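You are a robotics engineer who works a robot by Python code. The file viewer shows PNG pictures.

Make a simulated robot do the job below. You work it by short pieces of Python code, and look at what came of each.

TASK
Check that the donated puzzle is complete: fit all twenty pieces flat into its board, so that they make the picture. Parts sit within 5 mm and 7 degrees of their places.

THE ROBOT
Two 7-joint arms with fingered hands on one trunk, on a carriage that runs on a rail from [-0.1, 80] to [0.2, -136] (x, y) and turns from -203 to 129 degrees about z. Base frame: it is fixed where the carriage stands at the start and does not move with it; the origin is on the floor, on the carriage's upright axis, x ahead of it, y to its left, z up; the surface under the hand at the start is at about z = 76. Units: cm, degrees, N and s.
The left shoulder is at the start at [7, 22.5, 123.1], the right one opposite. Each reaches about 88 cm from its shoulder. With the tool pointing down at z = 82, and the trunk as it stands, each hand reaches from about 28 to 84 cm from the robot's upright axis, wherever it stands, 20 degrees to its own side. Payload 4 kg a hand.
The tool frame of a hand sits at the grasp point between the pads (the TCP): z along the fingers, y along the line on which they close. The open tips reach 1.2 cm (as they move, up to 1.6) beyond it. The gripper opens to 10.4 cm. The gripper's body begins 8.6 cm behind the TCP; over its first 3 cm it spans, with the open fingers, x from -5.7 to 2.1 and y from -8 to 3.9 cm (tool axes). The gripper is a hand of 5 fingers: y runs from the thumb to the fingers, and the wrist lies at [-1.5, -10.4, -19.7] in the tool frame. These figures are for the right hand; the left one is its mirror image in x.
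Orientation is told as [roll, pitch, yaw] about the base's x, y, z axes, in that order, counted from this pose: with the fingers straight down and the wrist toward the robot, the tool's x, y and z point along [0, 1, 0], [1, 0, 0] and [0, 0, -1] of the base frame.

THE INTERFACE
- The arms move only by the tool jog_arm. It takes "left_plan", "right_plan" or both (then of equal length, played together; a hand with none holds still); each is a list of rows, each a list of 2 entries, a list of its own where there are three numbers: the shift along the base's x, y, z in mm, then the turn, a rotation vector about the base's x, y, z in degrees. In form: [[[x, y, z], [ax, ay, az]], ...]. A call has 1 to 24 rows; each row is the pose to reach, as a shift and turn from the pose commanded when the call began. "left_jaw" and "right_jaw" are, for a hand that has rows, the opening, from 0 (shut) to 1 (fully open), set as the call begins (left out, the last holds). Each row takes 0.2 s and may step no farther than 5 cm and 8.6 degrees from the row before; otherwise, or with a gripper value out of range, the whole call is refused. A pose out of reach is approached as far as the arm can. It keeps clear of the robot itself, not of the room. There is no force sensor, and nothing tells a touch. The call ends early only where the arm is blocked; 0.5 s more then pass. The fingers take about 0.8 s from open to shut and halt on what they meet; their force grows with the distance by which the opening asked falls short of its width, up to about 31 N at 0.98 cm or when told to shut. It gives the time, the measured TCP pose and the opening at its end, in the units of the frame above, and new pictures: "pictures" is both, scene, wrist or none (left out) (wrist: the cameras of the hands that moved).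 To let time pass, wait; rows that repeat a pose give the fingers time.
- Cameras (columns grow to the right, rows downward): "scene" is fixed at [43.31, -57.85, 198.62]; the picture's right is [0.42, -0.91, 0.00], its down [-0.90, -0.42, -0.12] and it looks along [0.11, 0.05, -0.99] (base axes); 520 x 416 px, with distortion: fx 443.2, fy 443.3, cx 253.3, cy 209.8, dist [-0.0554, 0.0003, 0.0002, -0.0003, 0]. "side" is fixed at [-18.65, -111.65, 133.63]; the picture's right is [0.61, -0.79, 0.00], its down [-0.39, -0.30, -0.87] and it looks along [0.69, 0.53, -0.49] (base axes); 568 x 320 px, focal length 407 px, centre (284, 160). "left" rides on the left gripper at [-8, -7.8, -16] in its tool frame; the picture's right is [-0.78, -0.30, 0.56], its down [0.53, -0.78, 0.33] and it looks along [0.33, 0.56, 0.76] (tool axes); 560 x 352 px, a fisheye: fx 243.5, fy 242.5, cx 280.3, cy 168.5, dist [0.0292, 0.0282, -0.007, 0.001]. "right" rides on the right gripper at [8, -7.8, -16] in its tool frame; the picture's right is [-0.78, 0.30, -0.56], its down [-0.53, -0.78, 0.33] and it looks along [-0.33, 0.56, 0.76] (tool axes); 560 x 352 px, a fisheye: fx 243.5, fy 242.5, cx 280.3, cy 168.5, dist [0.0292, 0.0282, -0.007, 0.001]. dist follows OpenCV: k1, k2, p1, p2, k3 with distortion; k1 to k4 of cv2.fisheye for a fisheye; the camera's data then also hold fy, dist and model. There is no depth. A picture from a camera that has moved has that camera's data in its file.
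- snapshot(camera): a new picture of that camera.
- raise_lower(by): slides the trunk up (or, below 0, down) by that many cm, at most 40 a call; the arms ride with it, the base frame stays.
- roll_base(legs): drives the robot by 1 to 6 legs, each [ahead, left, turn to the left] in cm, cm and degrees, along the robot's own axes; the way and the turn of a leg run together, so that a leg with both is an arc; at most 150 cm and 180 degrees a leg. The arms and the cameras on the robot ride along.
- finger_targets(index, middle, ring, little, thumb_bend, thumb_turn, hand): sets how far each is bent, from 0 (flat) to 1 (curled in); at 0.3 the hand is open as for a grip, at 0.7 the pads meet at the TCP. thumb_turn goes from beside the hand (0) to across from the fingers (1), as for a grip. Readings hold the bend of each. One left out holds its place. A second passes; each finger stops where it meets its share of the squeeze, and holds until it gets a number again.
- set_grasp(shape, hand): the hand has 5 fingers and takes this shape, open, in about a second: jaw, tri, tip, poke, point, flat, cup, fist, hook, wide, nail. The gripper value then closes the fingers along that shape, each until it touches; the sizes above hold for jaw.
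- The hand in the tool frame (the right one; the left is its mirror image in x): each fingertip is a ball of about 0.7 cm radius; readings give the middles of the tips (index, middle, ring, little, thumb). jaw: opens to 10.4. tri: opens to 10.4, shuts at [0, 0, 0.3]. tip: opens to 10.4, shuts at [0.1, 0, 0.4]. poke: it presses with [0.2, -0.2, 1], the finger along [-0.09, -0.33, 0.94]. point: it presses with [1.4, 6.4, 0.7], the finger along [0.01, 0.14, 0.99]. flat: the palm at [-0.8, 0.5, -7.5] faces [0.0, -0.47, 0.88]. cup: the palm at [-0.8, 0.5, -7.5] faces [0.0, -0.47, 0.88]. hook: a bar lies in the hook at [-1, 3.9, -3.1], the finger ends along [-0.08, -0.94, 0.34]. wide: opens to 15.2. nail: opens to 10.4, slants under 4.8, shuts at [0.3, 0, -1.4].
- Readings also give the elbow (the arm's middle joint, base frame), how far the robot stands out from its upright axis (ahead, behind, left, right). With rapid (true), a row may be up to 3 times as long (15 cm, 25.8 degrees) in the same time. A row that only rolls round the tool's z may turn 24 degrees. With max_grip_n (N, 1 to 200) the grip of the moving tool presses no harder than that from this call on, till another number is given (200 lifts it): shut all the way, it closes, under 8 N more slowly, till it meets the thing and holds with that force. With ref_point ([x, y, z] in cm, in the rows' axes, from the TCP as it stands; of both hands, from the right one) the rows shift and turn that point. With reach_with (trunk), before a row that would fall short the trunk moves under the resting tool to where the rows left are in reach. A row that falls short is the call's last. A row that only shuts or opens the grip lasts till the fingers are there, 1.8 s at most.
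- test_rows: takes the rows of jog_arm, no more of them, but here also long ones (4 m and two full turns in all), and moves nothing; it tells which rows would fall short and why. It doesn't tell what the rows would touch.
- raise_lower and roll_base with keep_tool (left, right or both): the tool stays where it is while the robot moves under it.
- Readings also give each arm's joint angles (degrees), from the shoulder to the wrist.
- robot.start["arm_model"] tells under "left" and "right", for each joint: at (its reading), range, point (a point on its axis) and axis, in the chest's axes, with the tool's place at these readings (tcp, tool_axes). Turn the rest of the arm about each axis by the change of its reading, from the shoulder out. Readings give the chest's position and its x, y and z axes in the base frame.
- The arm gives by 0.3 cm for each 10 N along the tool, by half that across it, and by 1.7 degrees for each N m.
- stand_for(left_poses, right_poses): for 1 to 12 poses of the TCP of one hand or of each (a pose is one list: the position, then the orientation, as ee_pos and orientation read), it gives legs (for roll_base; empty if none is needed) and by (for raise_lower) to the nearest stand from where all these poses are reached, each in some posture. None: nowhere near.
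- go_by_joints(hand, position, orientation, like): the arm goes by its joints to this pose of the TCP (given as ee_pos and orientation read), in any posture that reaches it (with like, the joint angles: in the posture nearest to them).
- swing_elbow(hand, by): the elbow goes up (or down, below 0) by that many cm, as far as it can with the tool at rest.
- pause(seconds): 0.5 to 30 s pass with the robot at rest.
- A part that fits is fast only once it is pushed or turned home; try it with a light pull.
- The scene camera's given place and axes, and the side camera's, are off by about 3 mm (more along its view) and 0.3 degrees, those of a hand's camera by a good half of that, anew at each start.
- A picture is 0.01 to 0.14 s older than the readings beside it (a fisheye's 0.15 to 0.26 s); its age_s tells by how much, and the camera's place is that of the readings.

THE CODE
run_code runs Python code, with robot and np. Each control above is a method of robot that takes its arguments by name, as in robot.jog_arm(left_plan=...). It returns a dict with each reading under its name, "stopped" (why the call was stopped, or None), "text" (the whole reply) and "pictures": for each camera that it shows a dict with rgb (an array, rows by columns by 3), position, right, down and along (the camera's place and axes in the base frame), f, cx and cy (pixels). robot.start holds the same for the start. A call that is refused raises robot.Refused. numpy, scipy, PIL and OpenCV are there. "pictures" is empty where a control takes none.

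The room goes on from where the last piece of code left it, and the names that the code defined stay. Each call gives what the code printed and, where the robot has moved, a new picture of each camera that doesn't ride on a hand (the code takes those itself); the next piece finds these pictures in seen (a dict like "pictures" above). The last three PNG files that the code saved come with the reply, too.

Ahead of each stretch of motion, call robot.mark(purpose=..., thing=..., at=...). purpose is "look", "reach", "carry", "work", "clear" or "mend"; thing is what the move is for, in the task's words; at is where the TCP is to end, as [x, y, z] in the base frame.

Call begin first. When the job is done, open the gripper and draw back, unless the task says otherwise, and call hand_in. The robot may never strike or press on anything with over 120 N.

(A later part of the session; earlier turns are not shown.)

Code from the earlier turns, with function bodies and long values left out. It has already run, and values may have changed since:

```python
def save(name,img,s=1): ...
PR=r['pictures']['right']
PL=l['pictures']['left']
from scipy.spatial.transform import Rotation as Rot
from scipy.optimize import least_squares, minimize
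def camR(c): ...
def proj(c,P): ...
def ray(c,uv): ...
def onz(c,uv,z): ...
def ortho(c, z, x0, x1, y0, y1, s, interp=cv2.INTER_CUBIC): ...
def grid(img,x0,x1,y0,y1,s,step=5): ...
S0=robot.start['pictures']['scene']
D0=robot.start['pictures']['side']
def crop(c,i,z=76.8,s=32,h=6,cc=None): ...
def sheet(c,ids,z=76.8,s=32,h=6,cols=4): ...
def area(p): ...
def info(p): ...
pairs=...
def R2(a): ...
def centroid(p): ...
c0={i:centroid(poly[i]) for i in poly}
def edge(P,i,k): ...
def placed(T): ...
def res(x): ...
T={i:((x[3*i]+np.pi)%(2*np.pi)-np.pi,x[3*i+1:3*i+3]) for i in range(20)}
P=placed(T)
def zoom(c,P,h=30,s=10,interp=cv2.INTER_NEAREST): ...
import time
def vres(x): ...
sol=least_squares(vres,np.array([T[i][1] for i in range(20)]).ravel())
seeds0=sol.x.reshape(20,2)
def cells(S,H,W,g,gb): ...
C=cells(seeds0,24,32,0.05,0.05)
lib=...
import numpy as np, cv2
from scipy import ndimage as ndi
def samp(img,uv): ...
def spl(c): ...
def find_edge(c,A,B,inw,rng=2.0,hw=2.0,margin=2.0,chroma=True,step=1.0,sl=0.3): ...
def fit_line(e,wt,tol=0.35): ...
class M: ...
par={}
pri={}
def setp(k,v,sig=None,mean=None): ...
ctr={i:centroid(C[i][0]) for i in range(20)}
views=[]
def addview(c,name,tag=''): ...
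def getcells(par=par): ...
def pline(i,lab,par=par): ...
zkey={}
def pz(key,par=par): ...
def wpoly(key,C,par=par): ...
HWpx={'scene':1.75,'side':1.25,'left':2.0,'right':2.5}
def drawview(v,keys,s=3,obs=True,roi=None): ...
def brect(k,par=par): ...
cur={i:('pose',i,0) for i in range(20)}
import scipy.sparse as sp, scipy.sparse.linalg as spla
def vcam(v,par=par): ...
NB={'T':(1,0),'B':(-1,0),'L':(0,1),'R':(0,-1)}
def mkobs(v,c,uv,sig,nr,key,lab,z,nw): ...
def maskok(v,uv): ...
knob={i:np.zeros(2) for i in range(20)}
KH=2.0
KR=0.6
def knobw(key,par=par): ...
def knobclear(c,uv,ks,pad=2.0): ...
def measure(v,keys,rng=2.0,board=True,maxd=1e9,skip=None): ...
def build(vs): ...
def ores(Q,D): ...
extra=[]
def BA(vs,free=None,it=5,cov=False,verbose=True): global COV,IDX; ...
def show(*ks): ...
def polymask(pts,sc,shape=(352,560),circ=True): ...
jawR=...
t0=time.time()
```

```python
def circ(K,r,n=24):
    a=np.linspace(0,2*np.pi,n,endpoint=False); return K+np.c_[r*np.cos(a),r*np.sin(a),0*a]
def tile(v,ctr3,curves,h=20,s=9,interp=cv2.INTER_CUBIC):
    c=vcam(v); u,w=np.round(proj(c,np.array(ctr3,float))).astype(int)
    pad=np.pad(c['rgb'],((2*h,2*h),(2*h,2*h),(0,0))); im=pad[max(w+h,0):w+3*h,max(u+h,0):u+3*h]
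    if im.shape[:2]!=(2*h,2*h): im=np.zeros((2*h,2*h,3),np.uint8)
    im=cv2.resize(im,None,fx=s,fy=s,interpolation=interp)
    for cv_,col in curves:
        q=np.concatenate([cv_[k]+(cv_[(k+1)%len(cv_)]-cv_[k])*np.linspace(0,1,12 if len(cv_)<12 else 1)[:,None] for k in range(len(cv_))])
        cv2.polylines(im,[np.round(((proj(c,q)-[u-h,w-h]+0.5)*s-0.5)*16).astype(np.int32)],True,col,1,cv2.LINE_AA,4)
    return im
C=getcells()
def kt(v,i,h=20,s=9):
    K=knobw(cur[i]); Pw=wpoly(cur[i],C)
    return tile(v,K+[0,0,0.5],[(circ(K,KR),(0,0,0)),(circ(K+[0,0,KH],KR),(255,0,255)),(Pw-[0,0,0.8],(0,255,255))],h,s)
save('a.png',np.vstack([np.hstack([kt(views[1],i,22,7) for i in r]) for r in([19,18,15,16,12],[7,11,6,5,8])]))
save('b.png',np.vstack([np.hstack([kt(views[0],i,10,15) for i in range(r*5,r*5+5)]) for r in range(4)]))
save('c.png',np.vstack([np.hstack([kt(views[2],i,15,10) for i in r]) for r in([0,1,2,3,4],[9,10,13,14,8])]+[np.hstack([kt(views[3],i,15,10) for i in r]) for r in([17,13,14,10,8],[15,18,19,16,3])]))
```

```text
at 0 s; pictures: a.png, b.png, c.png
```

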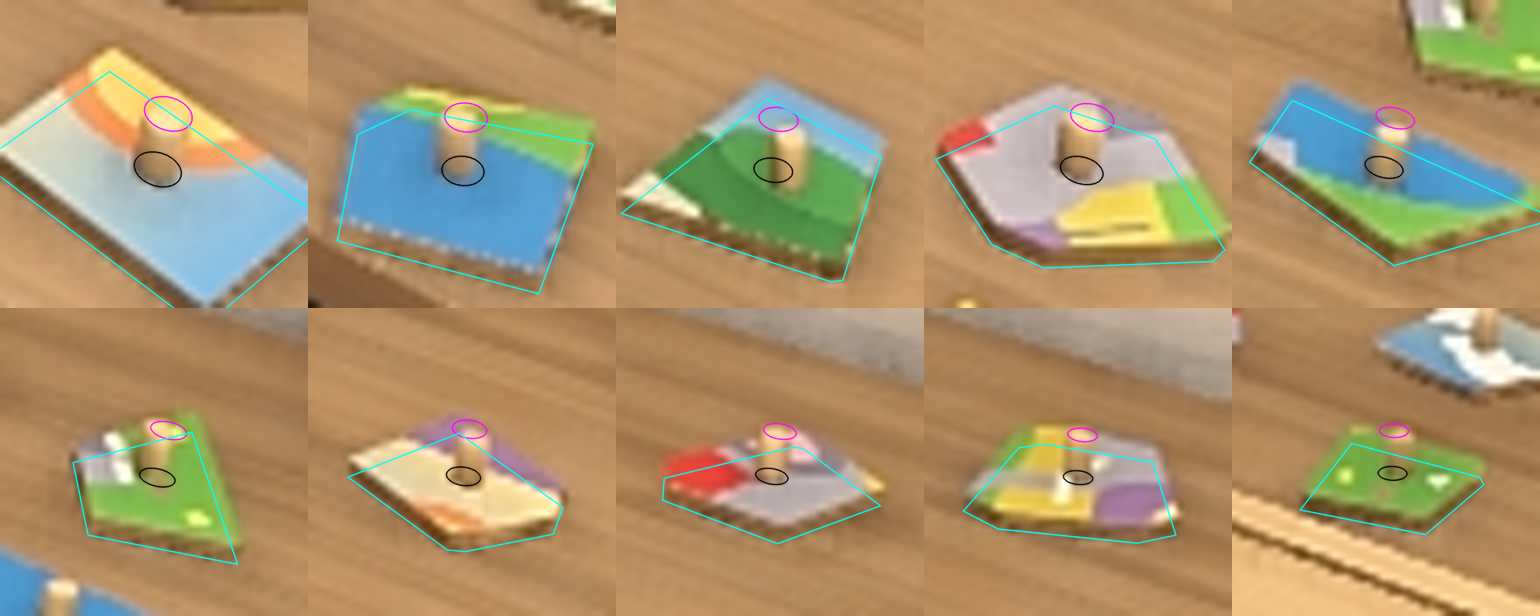

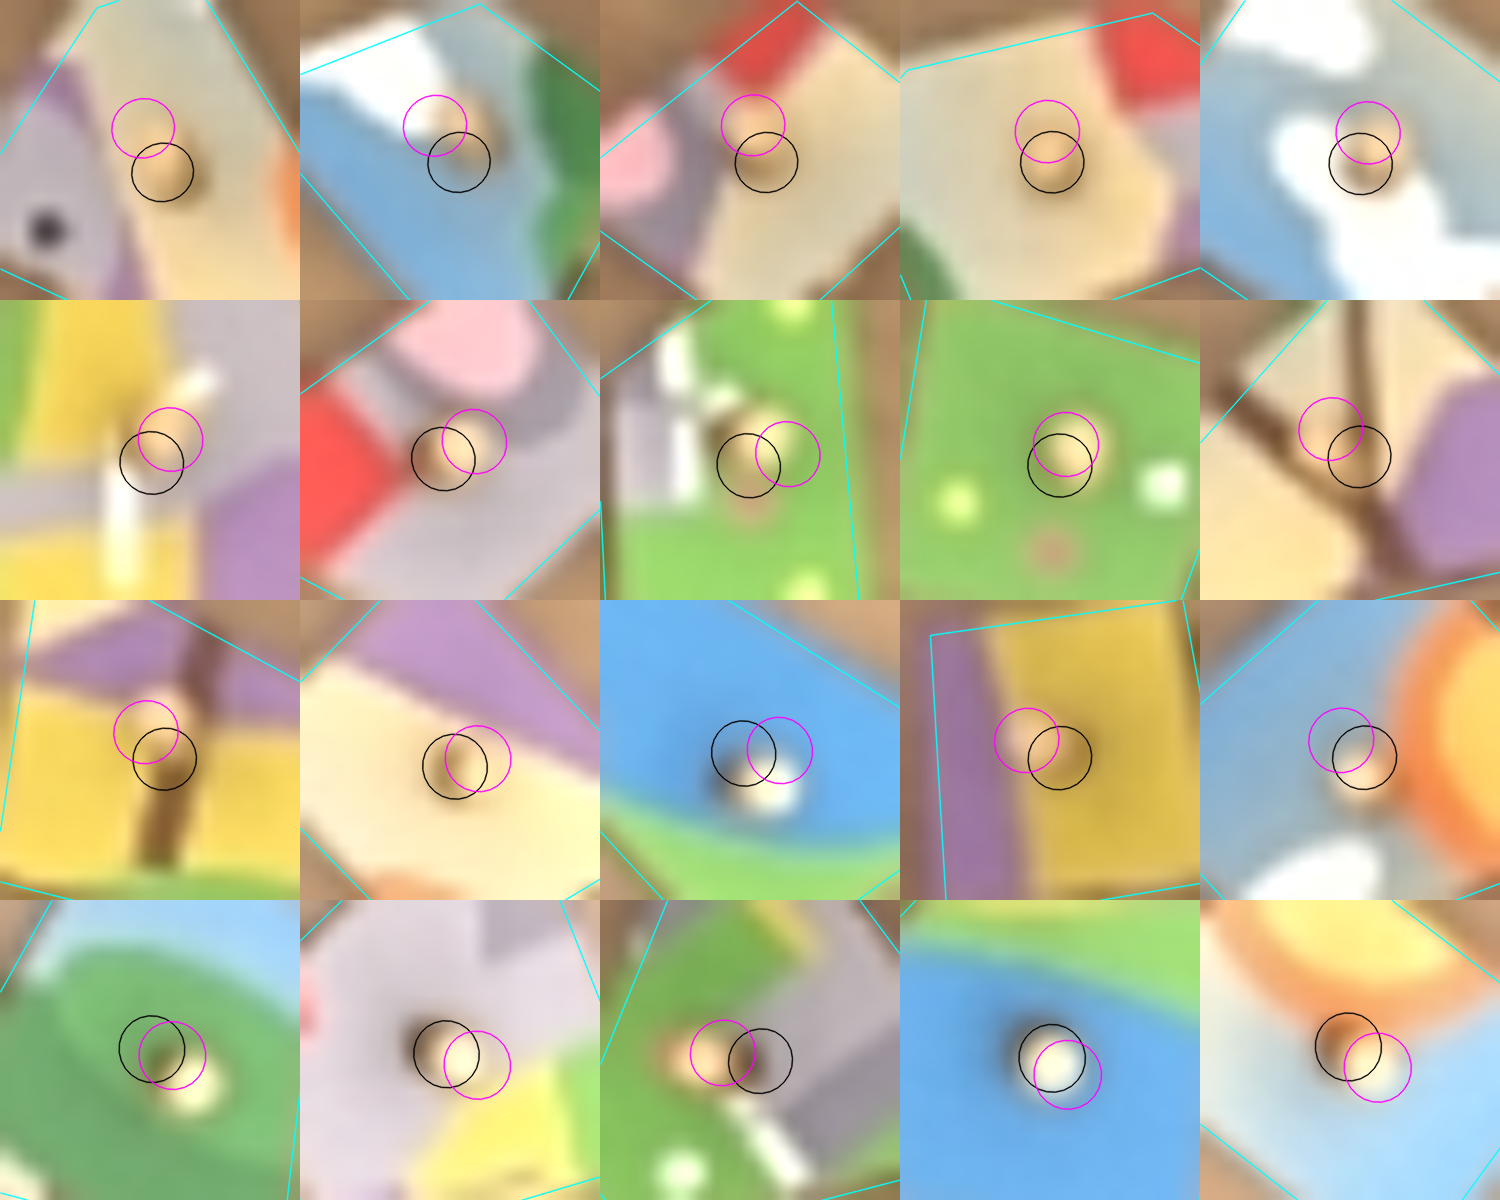

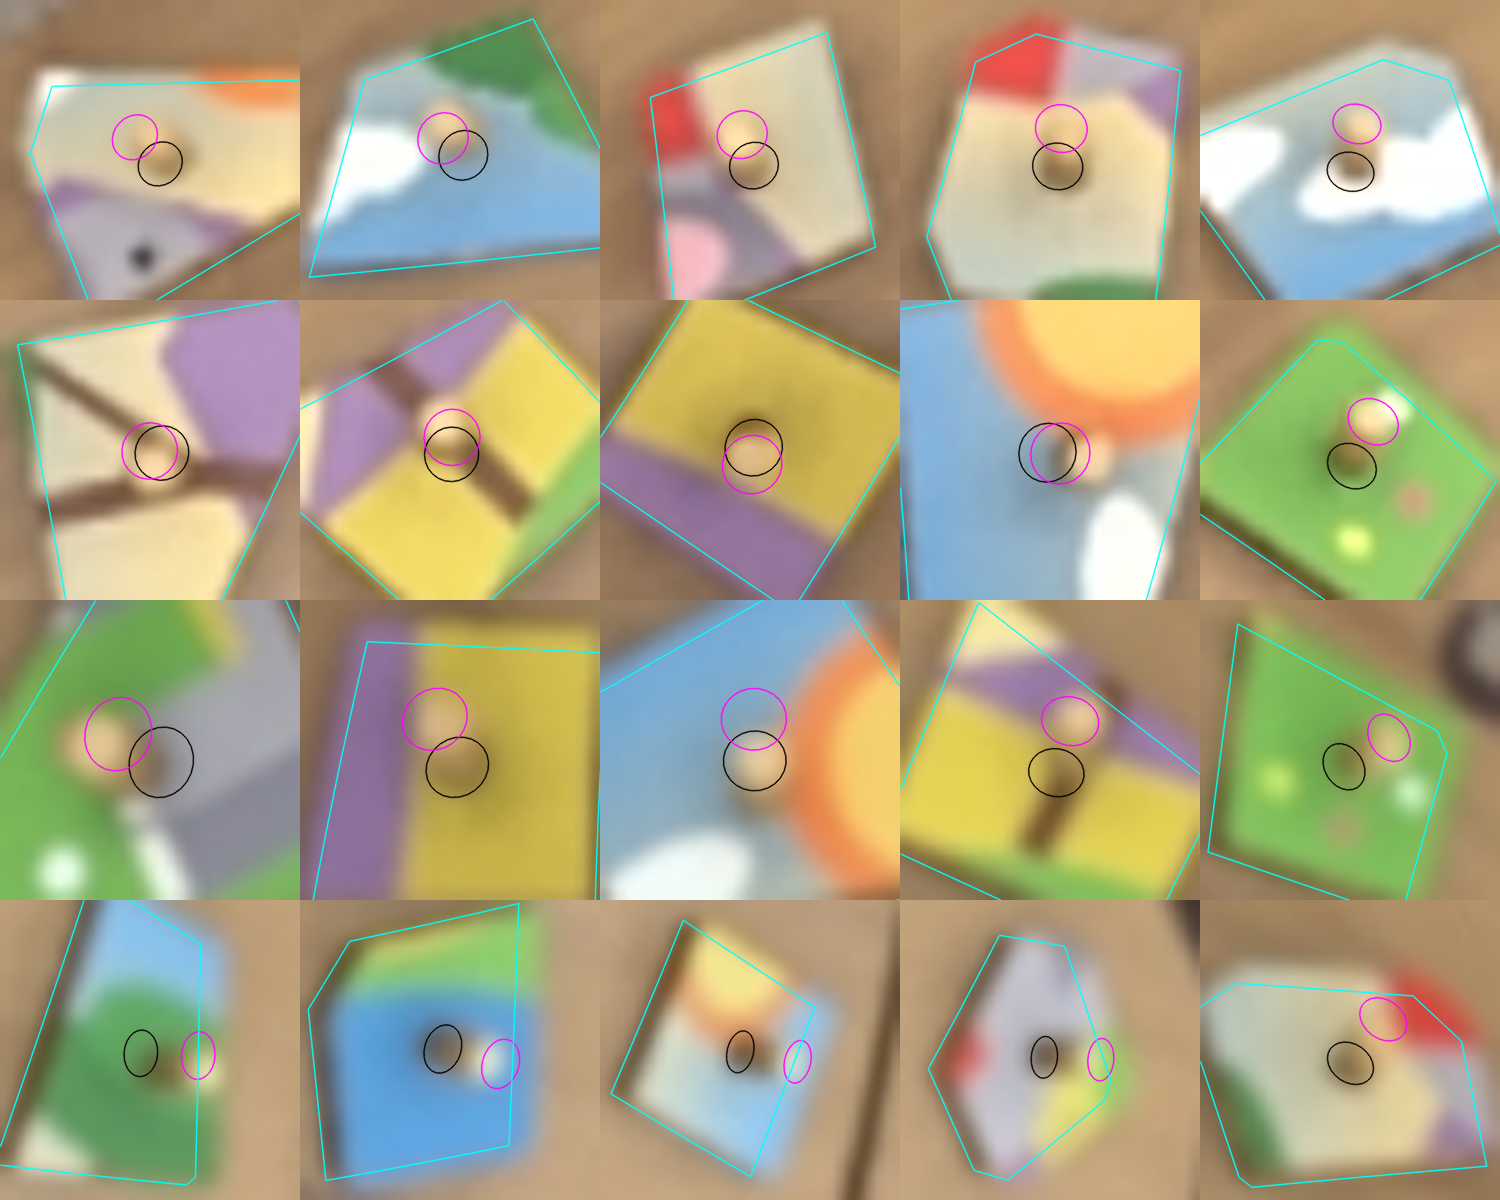

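```python
from scipy.optimize import linprog
def cheb(i):
    L=[pline(i,l) for l in C[i][1]]; A=np.array([[*n,1] for n,d in L]); b=np.array([d for n,d in L])
    return linprog([0,0,-1],A_ub=A,b_ub=b,bounds=[(None,None)]*3).x
for i in range(20): k=cheb(i); knob[i]=k[:2]; print(i,k.round(2),end='; ')
KH=1.8; KR=0.55; TH=0.6
def kt(v,i,h=20,s=9):
    K=knobw(cur[i]); Pw=wpoly(cur[i],C)
    return tile(v,K+[0,0,0.5],[(circ(K,KR),(0,0,0)),(circ(K+[0,0,KH],KR),(255,0,255)),(Pw-[0,0,TH],(0,255,255))],h,s)
save('a.png',np.vstack([np.hstack([kt(views[1],i,22,7) for i in r]) for r in([19,18,15,16,12],[7,11,6,5,8])]))
save('b.png',np.vstack([np.hstack([kt(views[0],i,10,15) for i in range(r*5,r*5+5)]) for r in range(4)]))
save('c.png',np.vstack([np.hstack([kt(views[2],i,15,10) for i in r]) for r in([0,1,2,3,4],[9,10,13,14,8])]+[np.hstack([kt(views[3],i,15,10) for i in r]) for r in([17,13,14,10,8],[15,18,19,16,3])]))
```

```text
0 [-0.14  0.43  2.82]; 1 [-0.24  0.17  2.65]; 2 [-0.02 -0.36  2.45]; 3 [0.71 0.12 2.72]; 4 [ 0.01 -0.5   3.19]; 5 [0.01 0.01 3.58]; 6 [-0.09  0.4   2.66]; 7 [0.21 0.98 2.37]; 8 [-0.09  0.05  2.91]; 9 [ 0.14 -0.19  2.76]; 10 [-0.06  0.26  2.8 ]; 11 [ 0.05 -0.38  2.67]; 12 [0.27 0.75 2.72]; 13 [-0.03  0.05  2.58]; 14 [-0.01 -0.32  3.08]; 15 [-0.3  -0.15  2.91]; 16 [-0.1  -0.05  3.08]; 17 [0.11 0.23 2.95]; 18 [-0.05 -0.04  3.03]; 19 [ 0.86 -0.06  2.66];
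at 0 s; pictures: a.png, b.png, c.png
```

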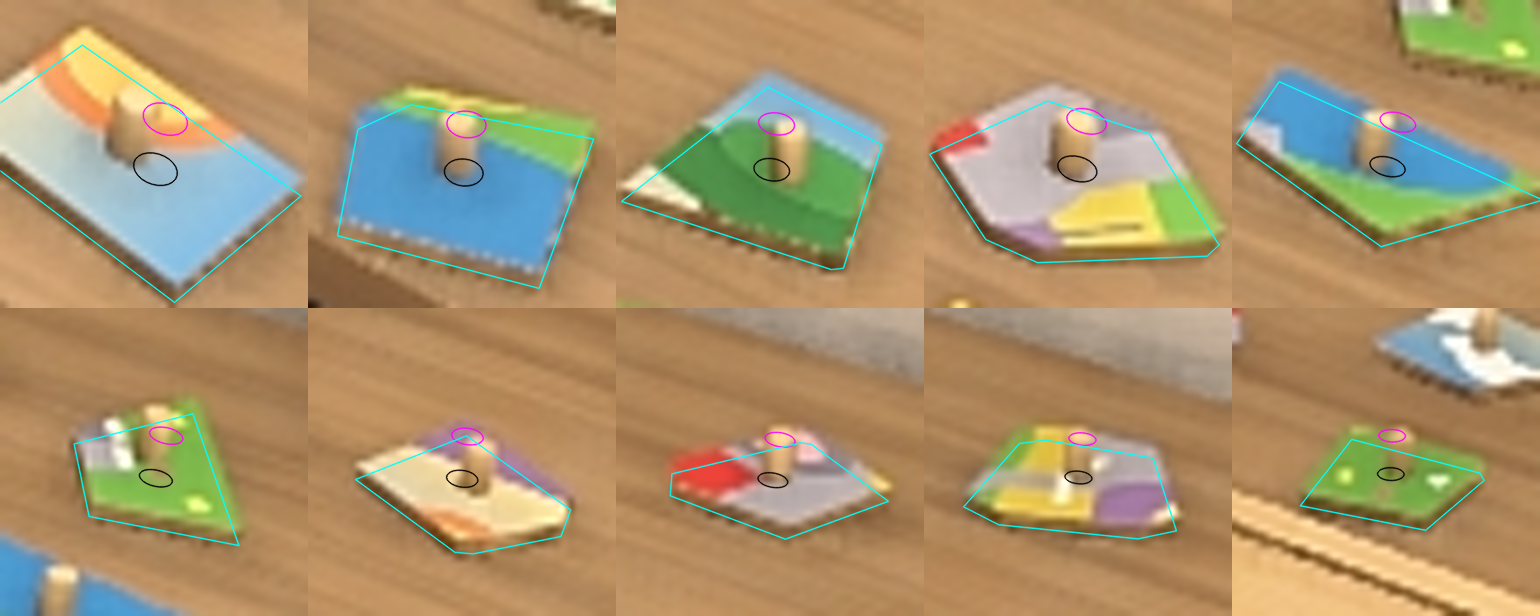

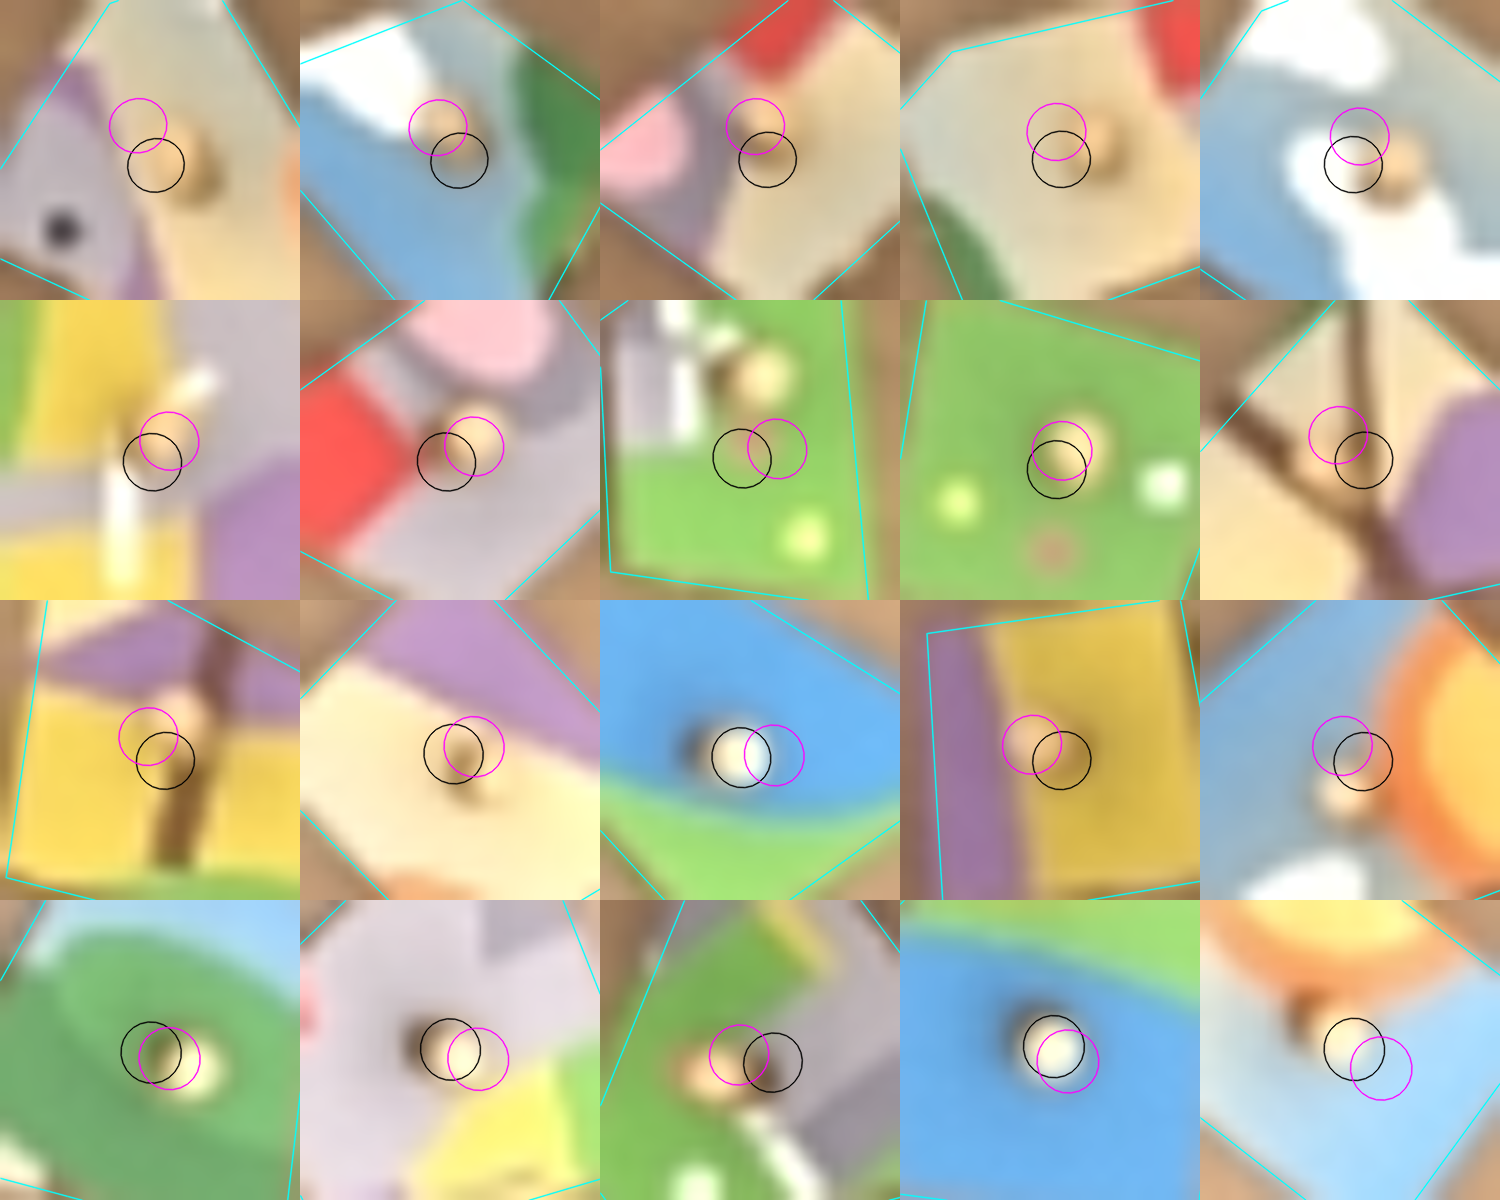

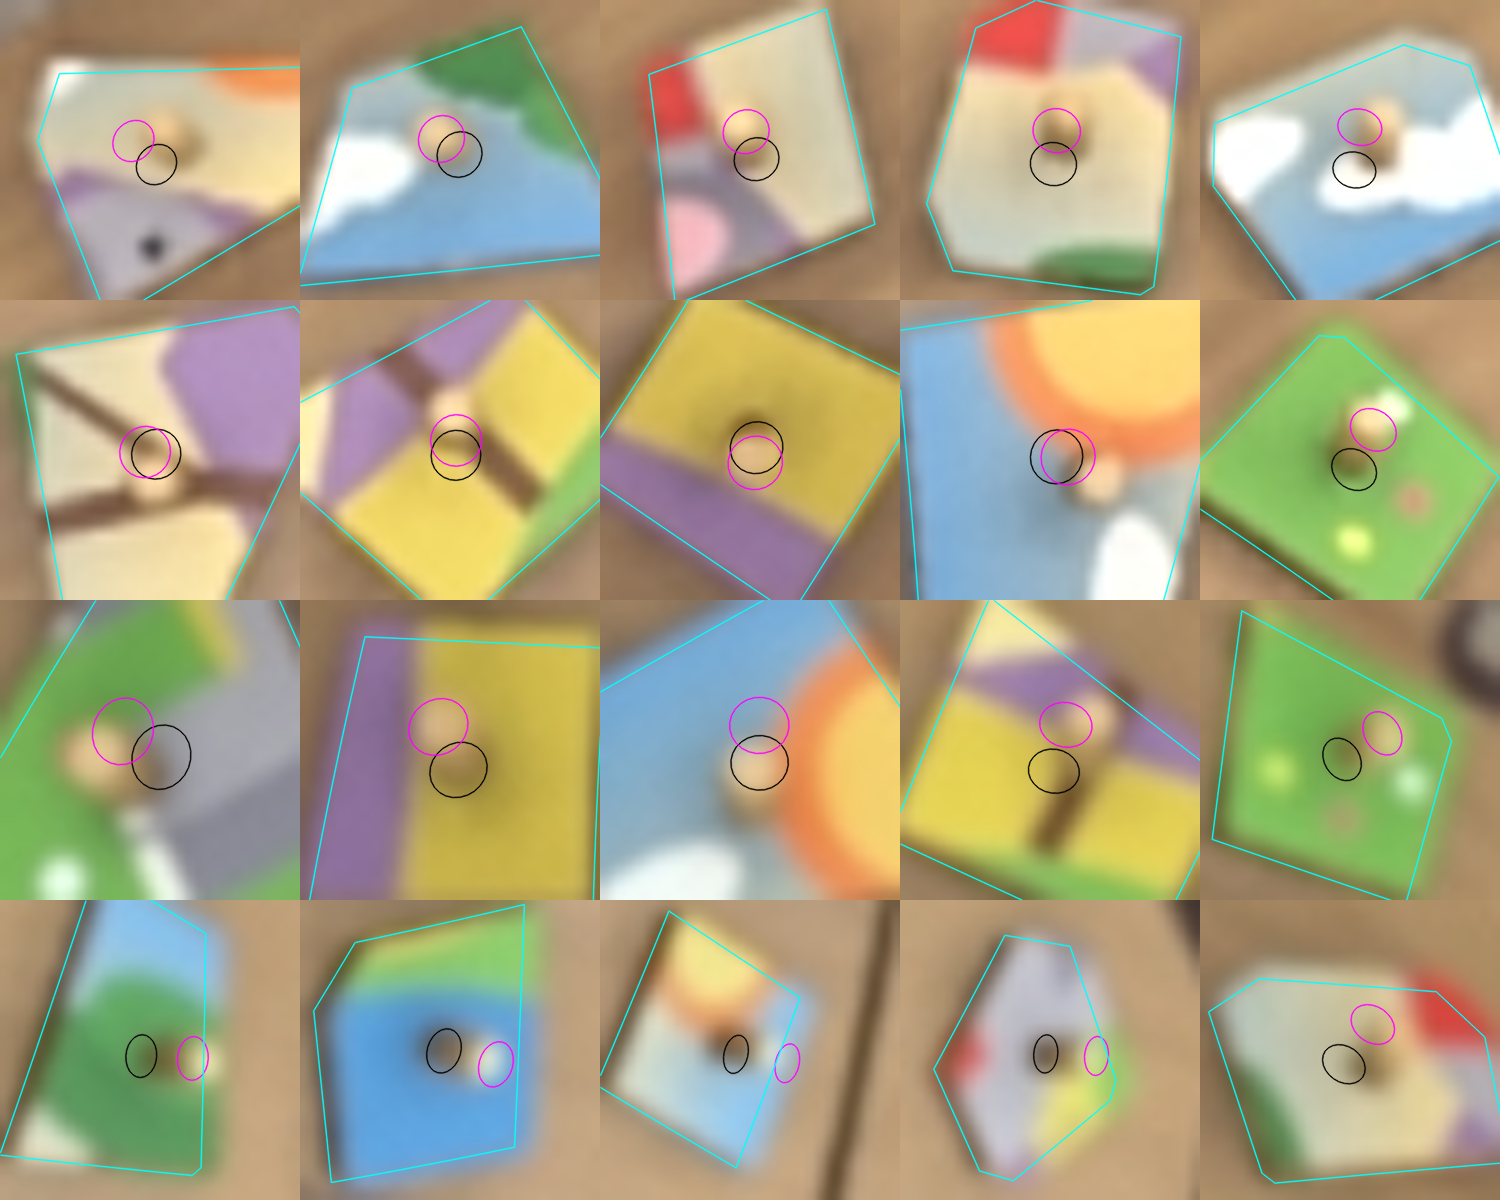

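```python
man={0:(15,20),1:(17,-4),2:(-1,3),3:(1,14),4:(12,16),5:(-5,-7),6:(-9,4),7:(-23,-18),8:(12,-1),9:(-6,21),10:(14,-17),11:(7,14),12:(-8,37),13:(3,-2),14:(17,38),15:(21,28),16:(-15,-5),17:(-24,7),18:(-18,-9),19:(-6,-1)}
cs=vcam(views[0])
for i in range(20):
    x,y,th=par[cur[i]]; K=np.array([x,y,par['zt'][0]+2.0]); X=onz(cs,proj(cs,K)+np.array(man[i])/15,par['zt'][0]+1.8); knob[i]=R2(-th)@(X[:2]-[x,y])
def kscore(v,c,K,KH_,KR_):
    o=c['position']; a0=np.arctan2(*(o-K)[1::-1]); 
    aa=a0+np.linspace(-np.pi,np.pi,16,endpoint=False); top=K+np.c_[KR_*np.cos(aa),KR_*np.sin(aa),np.full(16,KH_)]; nt=np.c_[np.cos(aa),np.sin(aa),0*aa]
    wt=np.where(np.cos(aa-a0)>0.2,0.4,1.0)
    ab=a0+np.linspace(-np.pi/2,np.pi/2,8); bot=K+np.c_[KR_*np.cos(ab),KR_*np.sin(ab),0*ab]; nb=np.c_[np.cos(ab),np.sin(ab),0*ab]
    zz=np.linspace(0.15,0.85,5)*KH_; sd=[];ns=[]
    for sg in(-1,1):
        n=np.array([np.cos(a0+sg*np.pi/2),np.sin(a0+sg*np.pi/2),0]); sd.append(K+n*KR_+np.c_[0*zz,0*zz,zz]); ns.append(np.tile(n,(5,1)))
    el=np.hypot(*(o-K)[:2])/np.linalg.norm(o-K)
    X=np.vstack([top,bot,*sd]); N=np.vstack([nt,nb,*ns]); w=np.r_[wt,np.ones(8),np.full(10,el*1.5)]
    p=proj(c,X); n=proj(c,X+N*0.01)-p; n/=np.linalg.norm(n,axis=1)[:,None]
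    I=samp(spl(c),np.stack([p-n*0.6,p+n*0.6])); g=np.linalg.norm(I[0]-I[1],axis=1)
    return (w*np.sqrt(g+2)*maskok(v,p)).sum()
def fitknob(i,vs,key=None,rad=0.25,KH_=None,KR_=None):
    key=key or cur[i]; x,y,th=par[key]; K0=knobw(key); cs=[(v,vcam(v)) for v in vs]
    cs=[(v,c) for v,c in cs if (lambda p:5<p[0]<c['rgb'].shape[1]-5 and 5<p[1]<c['rgb'].shape[0]-5 and maskok(v,p[None])[0])(proj(c,K0))]
    f=lambda d:-sum(kscore(v,c,K0+[d[0],d[1],0],KH_ or KH,KR_ or KR) for v,c in cs)
    g=[(a,b) for a in np.linspace(-rad,rad,5) for b in np.linspace(-rad,rad,5)]; d0=np.array(min(g,key=f))
    r=minimize(f,d0,method='Nelder-Mead',options=dict(xatol=0.005,fatol=0.05,initial_simplex=d0+np.array([[0,0],[.06,0],[0,.06]])))
    return r.x,-r.fun
for kh in(1.6,1.8,2.0):
    print(kh,[round(sum(fitknob(i,views,rad=0.1,KH_=kh,KR_=kr)[1] for i in(12,15,18,19,17,8))) for kr in(0.45,0.5,0.55,0.6)])
for i in range(20):
    d,s_=fitknob(i,views,rad=0.2); knob[i]=knob[i]+R2(-par[cur[i]][2])@d; print(i,d.round(2),knob[i].round(2),end='; ')
save('a.png',np.vstack([np.hstack([kt(views[1],i,22,7) for i in r]) for r in([19,18,15,16,12],[7,11,6,5,8])]))
save('b.png',np.vstack([np.hstack([kt(views[0],i,10,15) for i in range(r*5,r*5+5)]) for r in range(4)]))
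```

```text
1.6 [3902, 3927, 3909, 3822]
1.8 [3981, 3982, 3922, 3783]
2.0 [3871, 3849, 3775, 3631]
0 [ 0.05 -0.03] [-0.03 -0.42]; 1 [ 0.14 -0.06] [-0.45  0.06]; 2 [0.05 0.04] [-0.1   0.01]; 3 [-0.06  0.05] [0.1  0.23]; 4 [0.13 0.07] [-0.05  0.24]; 5 [0.09 0.06] [-0.07  0.28]; 6 [ 0. -0.] [0.04 0.11]; 7 [0.03 0.02] [ 0.33 -0.4 ]; 8 [ 0.02 -0.02] [ 0.11 -0.25]; 9 [-0.24 -0.14] [-0.43  0.46]; 10 [0.   0.01] [ 0.4  -0.16]; 11 [-0.02 -0.  ] [0.07 0.3 ]; 12 [0.03 0.04] [0.6  0.23]; 13 [ 0.02 -0.12] [-0.11 -0.03]; 14 [-0.12 -0.07] [-0.8   0.33]; 15 [ 0.01 -0.01] [-0.22 -0.62]; 16 [0.03 0.03] [ 0.17 -0.19]; 17 [ 0.   -0.08] [-0.43  0.15]; 18 [-0.04 -0.1 ] [0.02 0.23]; 19 [-0.06  0.04] [-0.05 -0.12];
at 0 s; pictures: a.png, b.png
```

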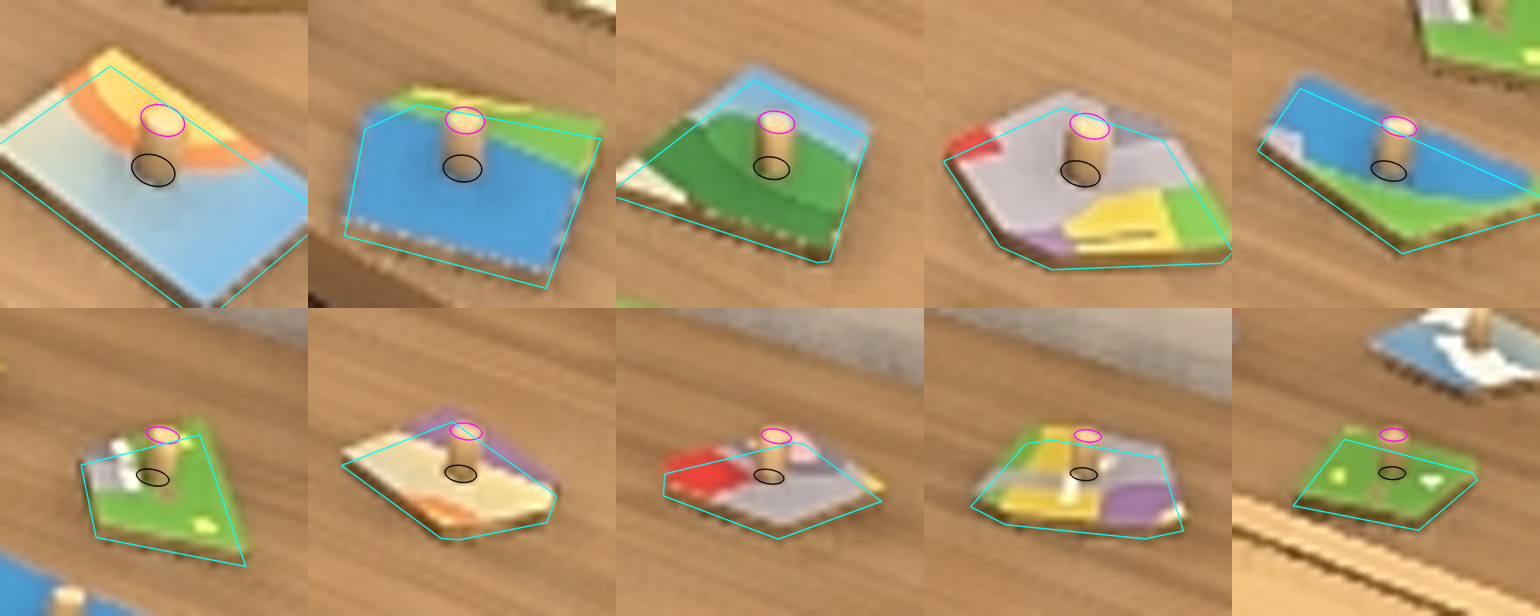

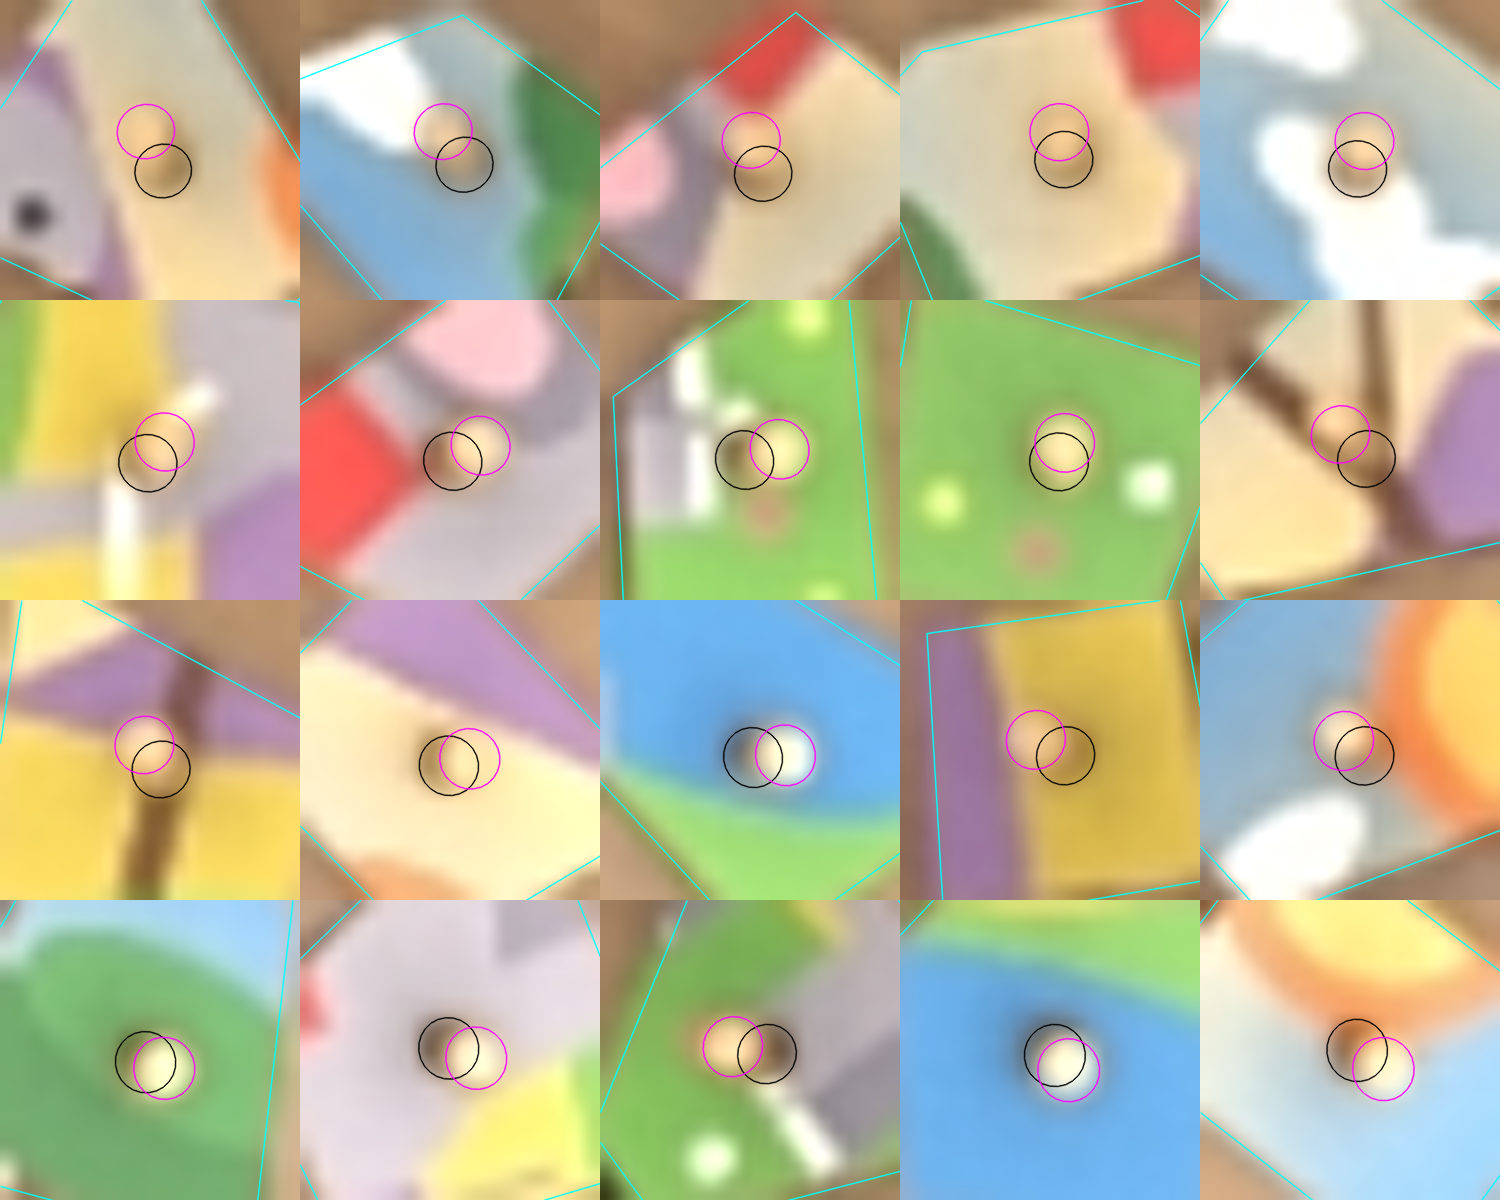

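```python
AM=robot.start['arm_model']
def rotm(ax,a):
    # vectorised rodrigues, a (N,)
    K=np.array([[0,-ax[2],ax[1]],[ax[2],0,-ax[0]],[-ax[1],ax[0],0]])
    return np.eye(3)+np.sin(a)[...,None,None]*K+(1-np.cos(a))[...,None,None]*(K@K)
ARM={}
for h in('left','right'):
    m=AM[h]; ax=np.array(m['axis']); ax/=np.linalg.norm(ax,axis=1)[:,None]
    ARM[h]=dict(at=np.array(m['at']),rng=np.array(m['range']),pt=np.array(m['point']),ax=ax,tcp=np.array(m['tcp']),R=np.array(m['tool_axes']).T)
def fk(h,q):
    A=ARM[h]; q=np.atleast_2d(q); N=len(q); R=np.tile(np.eye(3),(N,1,1)); t=np.zeros((N,3)); pts=[];axs=[]
    for k in range(7):
        pts.append(R@A['pt'][k]+t); axs.append(R@A['ax'][k])
        Rk=rotm(A['ax'][k],np.radians(q[:,k]-A['at'][k])); t=t+(R@(A['pt'][k]-Rk@A['pt'][k])[...,None])[...,0]; R=R@Rk
    return R@A['tcp']+t,R@A['R'],np.stack(pts,1),np.stack(axs,1)
R0=np.array([[0,1,0],[1,0,0],[0,0,-1.]]).T
def Rori(o): return Rot.from_euler('xyz',o,degrees=True).as_matrix()@R0
for h in ARM:
    p,R,pts,axs=fk(h,ARM[h]['at']); pts=pts[0]
    print(h,'upper',np.linalg.norm(pts[3]-pts[1]),'fore',np.linalg.norm(pts[5]-pts[3]),'wrist in tool',(pts[5]-p[0])@R[0],'ax7',axs[0,6]@R[0])
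    p,R,pts,axs=fk(h,np.zeros(7)); print(pts[0].round(1).tolist(),axs[0].round(2).tolist(),p.round(1),R.round(2).tolist())
def tri(obs):
    A=np.zeros((3,3)); b=np.zeros(3)
    for c,uv in obs:
        d=ray(c,np.array(uv,float)); Mx=np.eye(3)-np.outer(d,d); A+=Mx; b+=Mx@c['position']
    return np.linalg.solve(A,b)
cs,cd,cl,cr=[vcam(v) for v in views]
print('sign',tri([(cs,(1353/3,186/3)),(cr,(997/2,127/2))]),tri([(cs,(1301/3,241/3)),(cr,(941/2,159/2))]))
print('table back',onz(cd,np.array([[695/3,300/3],[1515/3,548/3]]),76.2))
# lower edge of slat wall
for uv in([820/3,272/3],[1555/3,440/3]):
    d=ray(cd,np.array(uv)); print([ (cd['position']+d*(x-cd['position'][0])/d[0]).round(1) for x in(86,87,88,89)])
print('cards',tri([(cs,(212/3,248/3)),(cd,(493/3,310/3))]),onz(cs,np.array([[1338/3,760/3],[1408/3,575/3]]),76.3), onz(cd,np.array([[1483/3,665/3]]),76.3))
```

```text
left upper 34.05706387814428 fore 32.06137239732573 wrist in tool [  1.501045 -10.451822 -19.718955] ax7 [-3.98307052e-05 -6.01790535e-01 -7.98653970e-01]
[[7.0, 15.5, 0.0], [7.0, 22.5, 0.0], [7.0, 22.5, -10.2], [9.0, 22.5, -34.0], [7.0, 22.5, -44.2], [7.0, 22.5, -66.0], [7.0, 22.5, -71.5]] [[0.0, -1.0, 0.0], [1.0, 0.0, -0.0], [0.0, -0.0, 1.0], [-0.0, -1.0, 0.0], [-0.0, 0.0, 1.0], [-0.0, -1.0, 0.0], [-0.0, 0.0, 1.0]] [[  3.5  21.  -88. ]] [[[0.0, 0.8, -0.6], [1.0, -0.0, -0.0], [-0.0, -0.6, -0.8]]]
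right upper 34.05463551412642 fore 32.064257359246604 wrist in tool [ -1.505012 -10.440151 -19.720302] ax7 [-1.99007439e-05  6.01822517e-01  7.98629893e-01]
[[7.0, -15.5, 0.0], [7.0, -22.5, 0.0], [7.0, -22.5, -10.2], [9.0, -22.5, -34.0], [7.0, -22.5, -44.2], [7.0, -22.5, -66.0], [7.0, -22.5, -71.5]] [[0.0, -1.0, 0.0], [-1.0, 0.0, -0.0], [-0.0, -0.0, -1.0], [-0.0, -1.0, 0.0], [0.0, -0.0, -1.0], [-0.0, -1.0, 0.0], [0.0, -0.0, -1.0]] [[  3.5 -21.  -88. ]] [[[0.0, 0.8, -0.6], [1.0, -0.0, 0.0], [-0.0, -0.6, -0.8]]]
sign [ 88.38250273 -73.83143024 128.00878529] [ 88.33842812 -73.91105161 120.39995258]
table back [[  86.67934129   -5.18329861   76.2       ]
 [  87.51780904 -102.7937181    76.2       ]]
[array([ 86. , -26.6,  84.9]), array([ 87. , -25.8,  84.4]), array([ 88. , -24.9,  84. ]), array([ 89. , -24.1,  83.5])]
[array([  86. , -103.3,   87.6]), array([  87. , -103.2,   87.1]), array([  88. , -103.1,   86.7]), array([  89. , -103.1,   86.3])]
cards [68.32537203 12.72273393 76.30080249] [[  68.36169668 -105.09363769   76.3       ]
 [  87.36933037 -104.70918602   76.3       ]] [[  68.3530362  -104.73519036   76.3       ]]
at 0 s; pictures: none, as the robot has not moved
```

```python
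def Rz(a): return rotm([0,0,1.],np.asarray(a,float))
def Ry(a): return rotm([0,1.,0],np.asarray(a,float))
def Rx(a): return rotm([1.,0,0],np.asarray(a,float))
RT0={h:fk(h,np.zeros(7))[1][0] for h in ARM}; WT={'left':np.array([1.5,-10.45,-19.72]),'right':np.array([-1.5,-10.45,-19.72])}
wrap=lambda a:(a+180)%360-180
SW=np.radians(np.arange(-180,180,5.0))
def ik_all(h,p,R,base,sw=SW):
    """base=(y,heading,chest z); returns q (4,nsw,7) and elbow (nsw,3) base frame; None if out of reach"""
    by,hd,cz=base; Rb=Rz(np.radians(hd)); o=np.array([0,by,cz]); sg=1 if h=='left' else -1
    S=np.array([7,22.5*sg,0]); W=(p+R@WT[h]-o)@Rb-S; d=np.linalg.norm(W)
    l1=np.hypot(2,34); l2=np.hypot(2,32)
    if d>l1+l2-0.05 or d<18: return None
    q4=np.arccos((d*d-l1*l1-l2*l2)/(2*l1*l2))+np.arctan2(2,34)+np.arctan2(2,32)
    e=np.array([2,0,-34.]); w=e+Ry(-q4)@np.array([-2,0,-32.]); u=w/d; b=e-(e@u)*u; rad=np.linalg.norm(b); b/=rad
    U=W/d; dn=np.array([0,0,-1.]); B0=dn-(dn@U)*U; B0/=np.linalg.norm(B0); B1=np.cross(U,B0)*sg
    Bv=np.cos(sw)[:,None]*B0+np.sin(sw)[:,None]*B1
    Rs=np.stack([np.tile(U,(len(sw),1)),Bv,np.cross(U,Bv)],-1)@np.stack([u,b,np.cross(u,b)])
    a=Rot.from_matrix(Rs).as_euler('YXZ',degrees=True); a2=np.stack([a[:,0]+180,180-a[:,1],a[:,2]+180],-1)
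    Rw=np.transpose(Rs@Ry(-q4),(0,2,1))@(Rb.T@R@RT0[h].T)
    import warnings
    with warnings.catch_warnings():
        warnings.simplefilter('ignore'); c=Rot.from_matrix(Rw).as_euler('ZYZ',degrees=True)
    c2=np.stack([c[:,0]+180,-c[:,1],c[:,2]+180],-1)
    Q=np.array([np.c_[-A[:,0],sg*A[:,1],sg*A[:,2],np.full(len(sw),np.degrees(q4)),sg*Cc[:,0],-Cc[:,1],sg*Cc[:,2]] for A in(a,a2) for Cc in(c,c2)])
    return wrap(Q),(Rs@e+S)@Rb.T+o
def margin(h,Q):
    r=ARM[h]['rng']; return np.minimum(Q-r[:,0],r[:,1]-Q).min(-1)
for h in ARM:
    p=np.array(robot.start[h+'_ee_pos']); Q,E=ik_all(h,p,Rori(robot.start[h+'_orientation']),(0,0,123.2)); k=np.unravel_index(np.abs(Q-ARM[h]['at']).sum(-1).argmin(),Q.shape[:2])
    print(h,k,np.degrees(SW[k[1]]),Q[k].round(1),E[k[1]].round(1))
# survey at board centre
for h,base in(('right',(-30,0,123)),('right',(-40,0,112)),('left',(-60,0,123))):
    print(h,base)
    for yaw in range(-180,181,30):
        r=ik_all(h,np.array([47.5,-51.6,79]),Rori([0,0,yaw]),base)
        if r is None: print(yaw,None); continue
        Q,E=r; m=margin(h,Q); s=''
        for br in range(4):
            ok=np.where((m[br]>3)&(E[:,2]>90))[0]
            if len(ok): k=ok[m[br][ok].argmax()]; s+=' | br%d sw %d..%d best %d %s'%(br,np.degrees(SW[ok[0]]),np.degrees(SW[ok[-1]]),np.degrees(SW[k]),Q[br,k].round().astype(int))
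        print(yaw,s)
```

```text
left (np.int64(0), np.int64(48)) 59.99999999999999 [  85.6   -6.7  -58.    70.8   37.7 -102.8   58.8] [ 40.6  16.9 121.7]
right (np.int64(3), np.int64(67)) 155.0 [ -5.3 145.7 -32.9 124.3  14.7   3.5 119.3] [ 11.2 -42.5 150.4]
right (-30, 0, 123)
-180  | br0 sw 70..135 best 110 [  78   29 -114   70  114  -87 -144] | br1 sw 70..135 best 110 [  78   29 -114   70  -66   87   36]
-150  | br0 sw 80..135 best 95 [  69   28 -100   74   89 -102 -160] | br1 sw 80..135 best 115 [  82   24 -121   74  -75   89   18]
-120  | br1 sw 85..135 best 115 [  83   23 -124   84  -91   90    4]
-90  | br0 sw -20..110 best 90 [  65   32 -100   96   53 -106  161] | br1 sw -20..135 best 110 [  81   27 -121   96 -113   92  -12]
-60  | br0 sw -20..130 best 105 [  77   34 -118  106   45  -91  147] | br1 sw -20..130 best 105 [  77   34 -118  106 -135   91  -33]
-30  | br0 sw -25..125 best 90 [ 58  47 -98 114  20 -83 112] | br1 sw -25..125 best 115 [  84   39 -130  114 -151   74  -48]
0  | br0 sw -20..125 best 20 [ -3  16 -11 116   6 -73  17]
30  | br0 sw -25..125 best 20 [ -1  16  -2 111  30 -74 -22] | br1 sw 20..115 best 85 [  36   59  -68  111 -143   41 -149]
60  | br0 sw -29..130 best 45 [  9  35 -17 102  61 -70 -42] | br1 sw -20..130 best 35 [   7   28  -10  102 -124   77  134]
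90  | br0 sw -135..130 best 80 [ 42  52 -63  90  97 -59 -69] | br1 sw -135..130 best 80 [ 42  52 -63  90 -83  59 111]
120  | br0 sw 29..135 best 95 [  64   46  -91   79  115  -68 -100] | br1 sw -135..135 best 100 [ 68  46 -98  79 -60  65  79]
150  | br0 sw 50..135 best 105 [  74   36 -107   71  120  -79 -124] | br1 sw 50..135 best 105 [  74   36 -107   71  -60   79   56]
180  | br0 sw 70..135 best 110 [  78   29 -114   70  114  -87 -144] | br1 sw 70..135 best 110 [  78   29 -114   70  -66   87   36]
right (-40, 0, 112)
-180  | br0 sw 75..140 best 115 [  93   20 -119   77  129  -87 -133] | br1 sw 75..140 best 115 [  93   20 -119   77  -51   87   47]
-150  | br0 sw 90..140 best 115 [  93   14 -119   79  118  -95 -152] | br1 sw 90..140 best 119 [  96   13 -124   79  -58   93   26]
-120  | br0 sw 100..105 best 100 [  85   16 -106   87   94 -109 -168] | br1 sw 100..145 best 119 [  97   10 -124   87  -73   95    9]
-90  | br1 sw 100..145 best 119 [  99   11 -125   98  -89   93   -6]
-60  | br0 sw 90..145 best 110 [  94   19 -118  110   67  -97  155] | br1 sw 90..145 best 115 [  97   17 -122  110 -110   93  -24]
-30  | br0 sw 65..140 best 105 [  90   29 -116  120   47  -90  130] | br1 sw 65..140 best 105 [  90   29 -116  120 -133   90  -50]
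0  | br0 sw 59..130 best 59 [ 41  38 -61 125  21 -91  67] | br1 sw 59..130 best 110 [  95   37 -123  125 -144   69  -73]
30  | br0 sw 59..125 best 59 [ 35  44 -51 123  37 -73  32] | br1 sw 59..125 best 65 [  40   46  -58  123 -142   70 -144]
60  | br0 sw 55..125 best 55 [ 32  41 -41 115  60 -71 -11] | br1 sw 105..125 best 119 [ 105   43 -135  115 -110   19 -158]
90  | br0 sw 55..130 best 65 [ 46  43 -55 103  86 -71 -44] | br1 sw 55..130 best 100 [  84   48 -105  103  -70   43  131]
120  | br0 sw 50..130 best 90 [ 75  41 -91  92 115 -69 -79] | br1 sw 50..135 best 95 [ 80  41 -98  92 -61  65  99]
150  | br0 sw 55..135 best 105 [  88   30 -110   82  128  -78 -109] | br1 sw 55..135 best 105 [  88   30 -110   82  -52   78   71]
180  | br0 sw 75..140 best 115 [  93   20 -119   77  129  -87 -133] | br1 sw 75..140 best 115 [  93   20 -119   77  -51   87   47]
left (-60, 0, 123)
-180  | br0 sw 59..135 best 110 [  78   12 -117   62  122  -84 -137] | br1 sw 59..135 best 110 [  78   12 -117   62  -58   84   43]
-150  | br0 sw 35..135 best 100 [  73   22 -106   69  120  -75 -113] | br1 sw 35..135 best 100 [  73   22 -106   69  -60   75   67]
-120  | br0 sw 10..130 best 90 [ 65  32 -94  80 111 -61 -85] | br1 sw 10..135 best 90 [ 65  32 -94  80 -69  61  95]
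-90  | br0 sw -25..130 best 65 [ 41  36 -62  92  80 -61 -51] | br1 sw -20..130 best 55 [  34   32  -51   92 -106   68  127]
-60  | br0 sw -25..130 best 29 [ 14  21 -28 103  43 -72 -29] | br1 sw -14..125 best 25 [  12   18  -24  103 -139   75  148]
-30  | br0 sw -25..130 best 20 [  6  15 -26 110  16 -72   1] | br1 sw 35..110 best 75 [  45   42  -81  110 -156   55 -131]
0  | br0 sw -25..130 best 20 [  8  14 -36 111  -7 -80  39] | br1 sw 95..130 best 119 [  88   21 -135  111 -155   63  -56]
30  | br0 sw -20..130 best 100 [  75   21 -117  106   35  -87  132] | br1 sw -20..130 best 105 [  78   19 -122  106 -142   85  -45]
60  | br0 sw -14..135 best 100 [  75   13 -116   95   53  -96  153] | br1 sw -14..135 best 110 [  82   10 -124   95 -120   90  -22]
90  | br0 sw 85..90 best 85 [  66   11 -100   83   59 -109  167] | br1 sw 85..135 best 110 [  81    6 -122   83 -101   94   -7]
120  | br1 sw 85..135 best 115 [  82    3 -124   71  -81   91    8]
150  | br0 sw 75..135 best 100 [  74    8 -109   63  101  -97 -154] | br1 sw 75..135 best 115 [  81    5 -123   63  -66   89   24]
180  | br0 sw 59..135 best 110 [  78   12 -117   62  122  -84 -137] | br1 sw 59..135 best 110 [  78   12 -117   62  -58   84   43]
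at 0 s; pictures: none, as the robot has not moved
```

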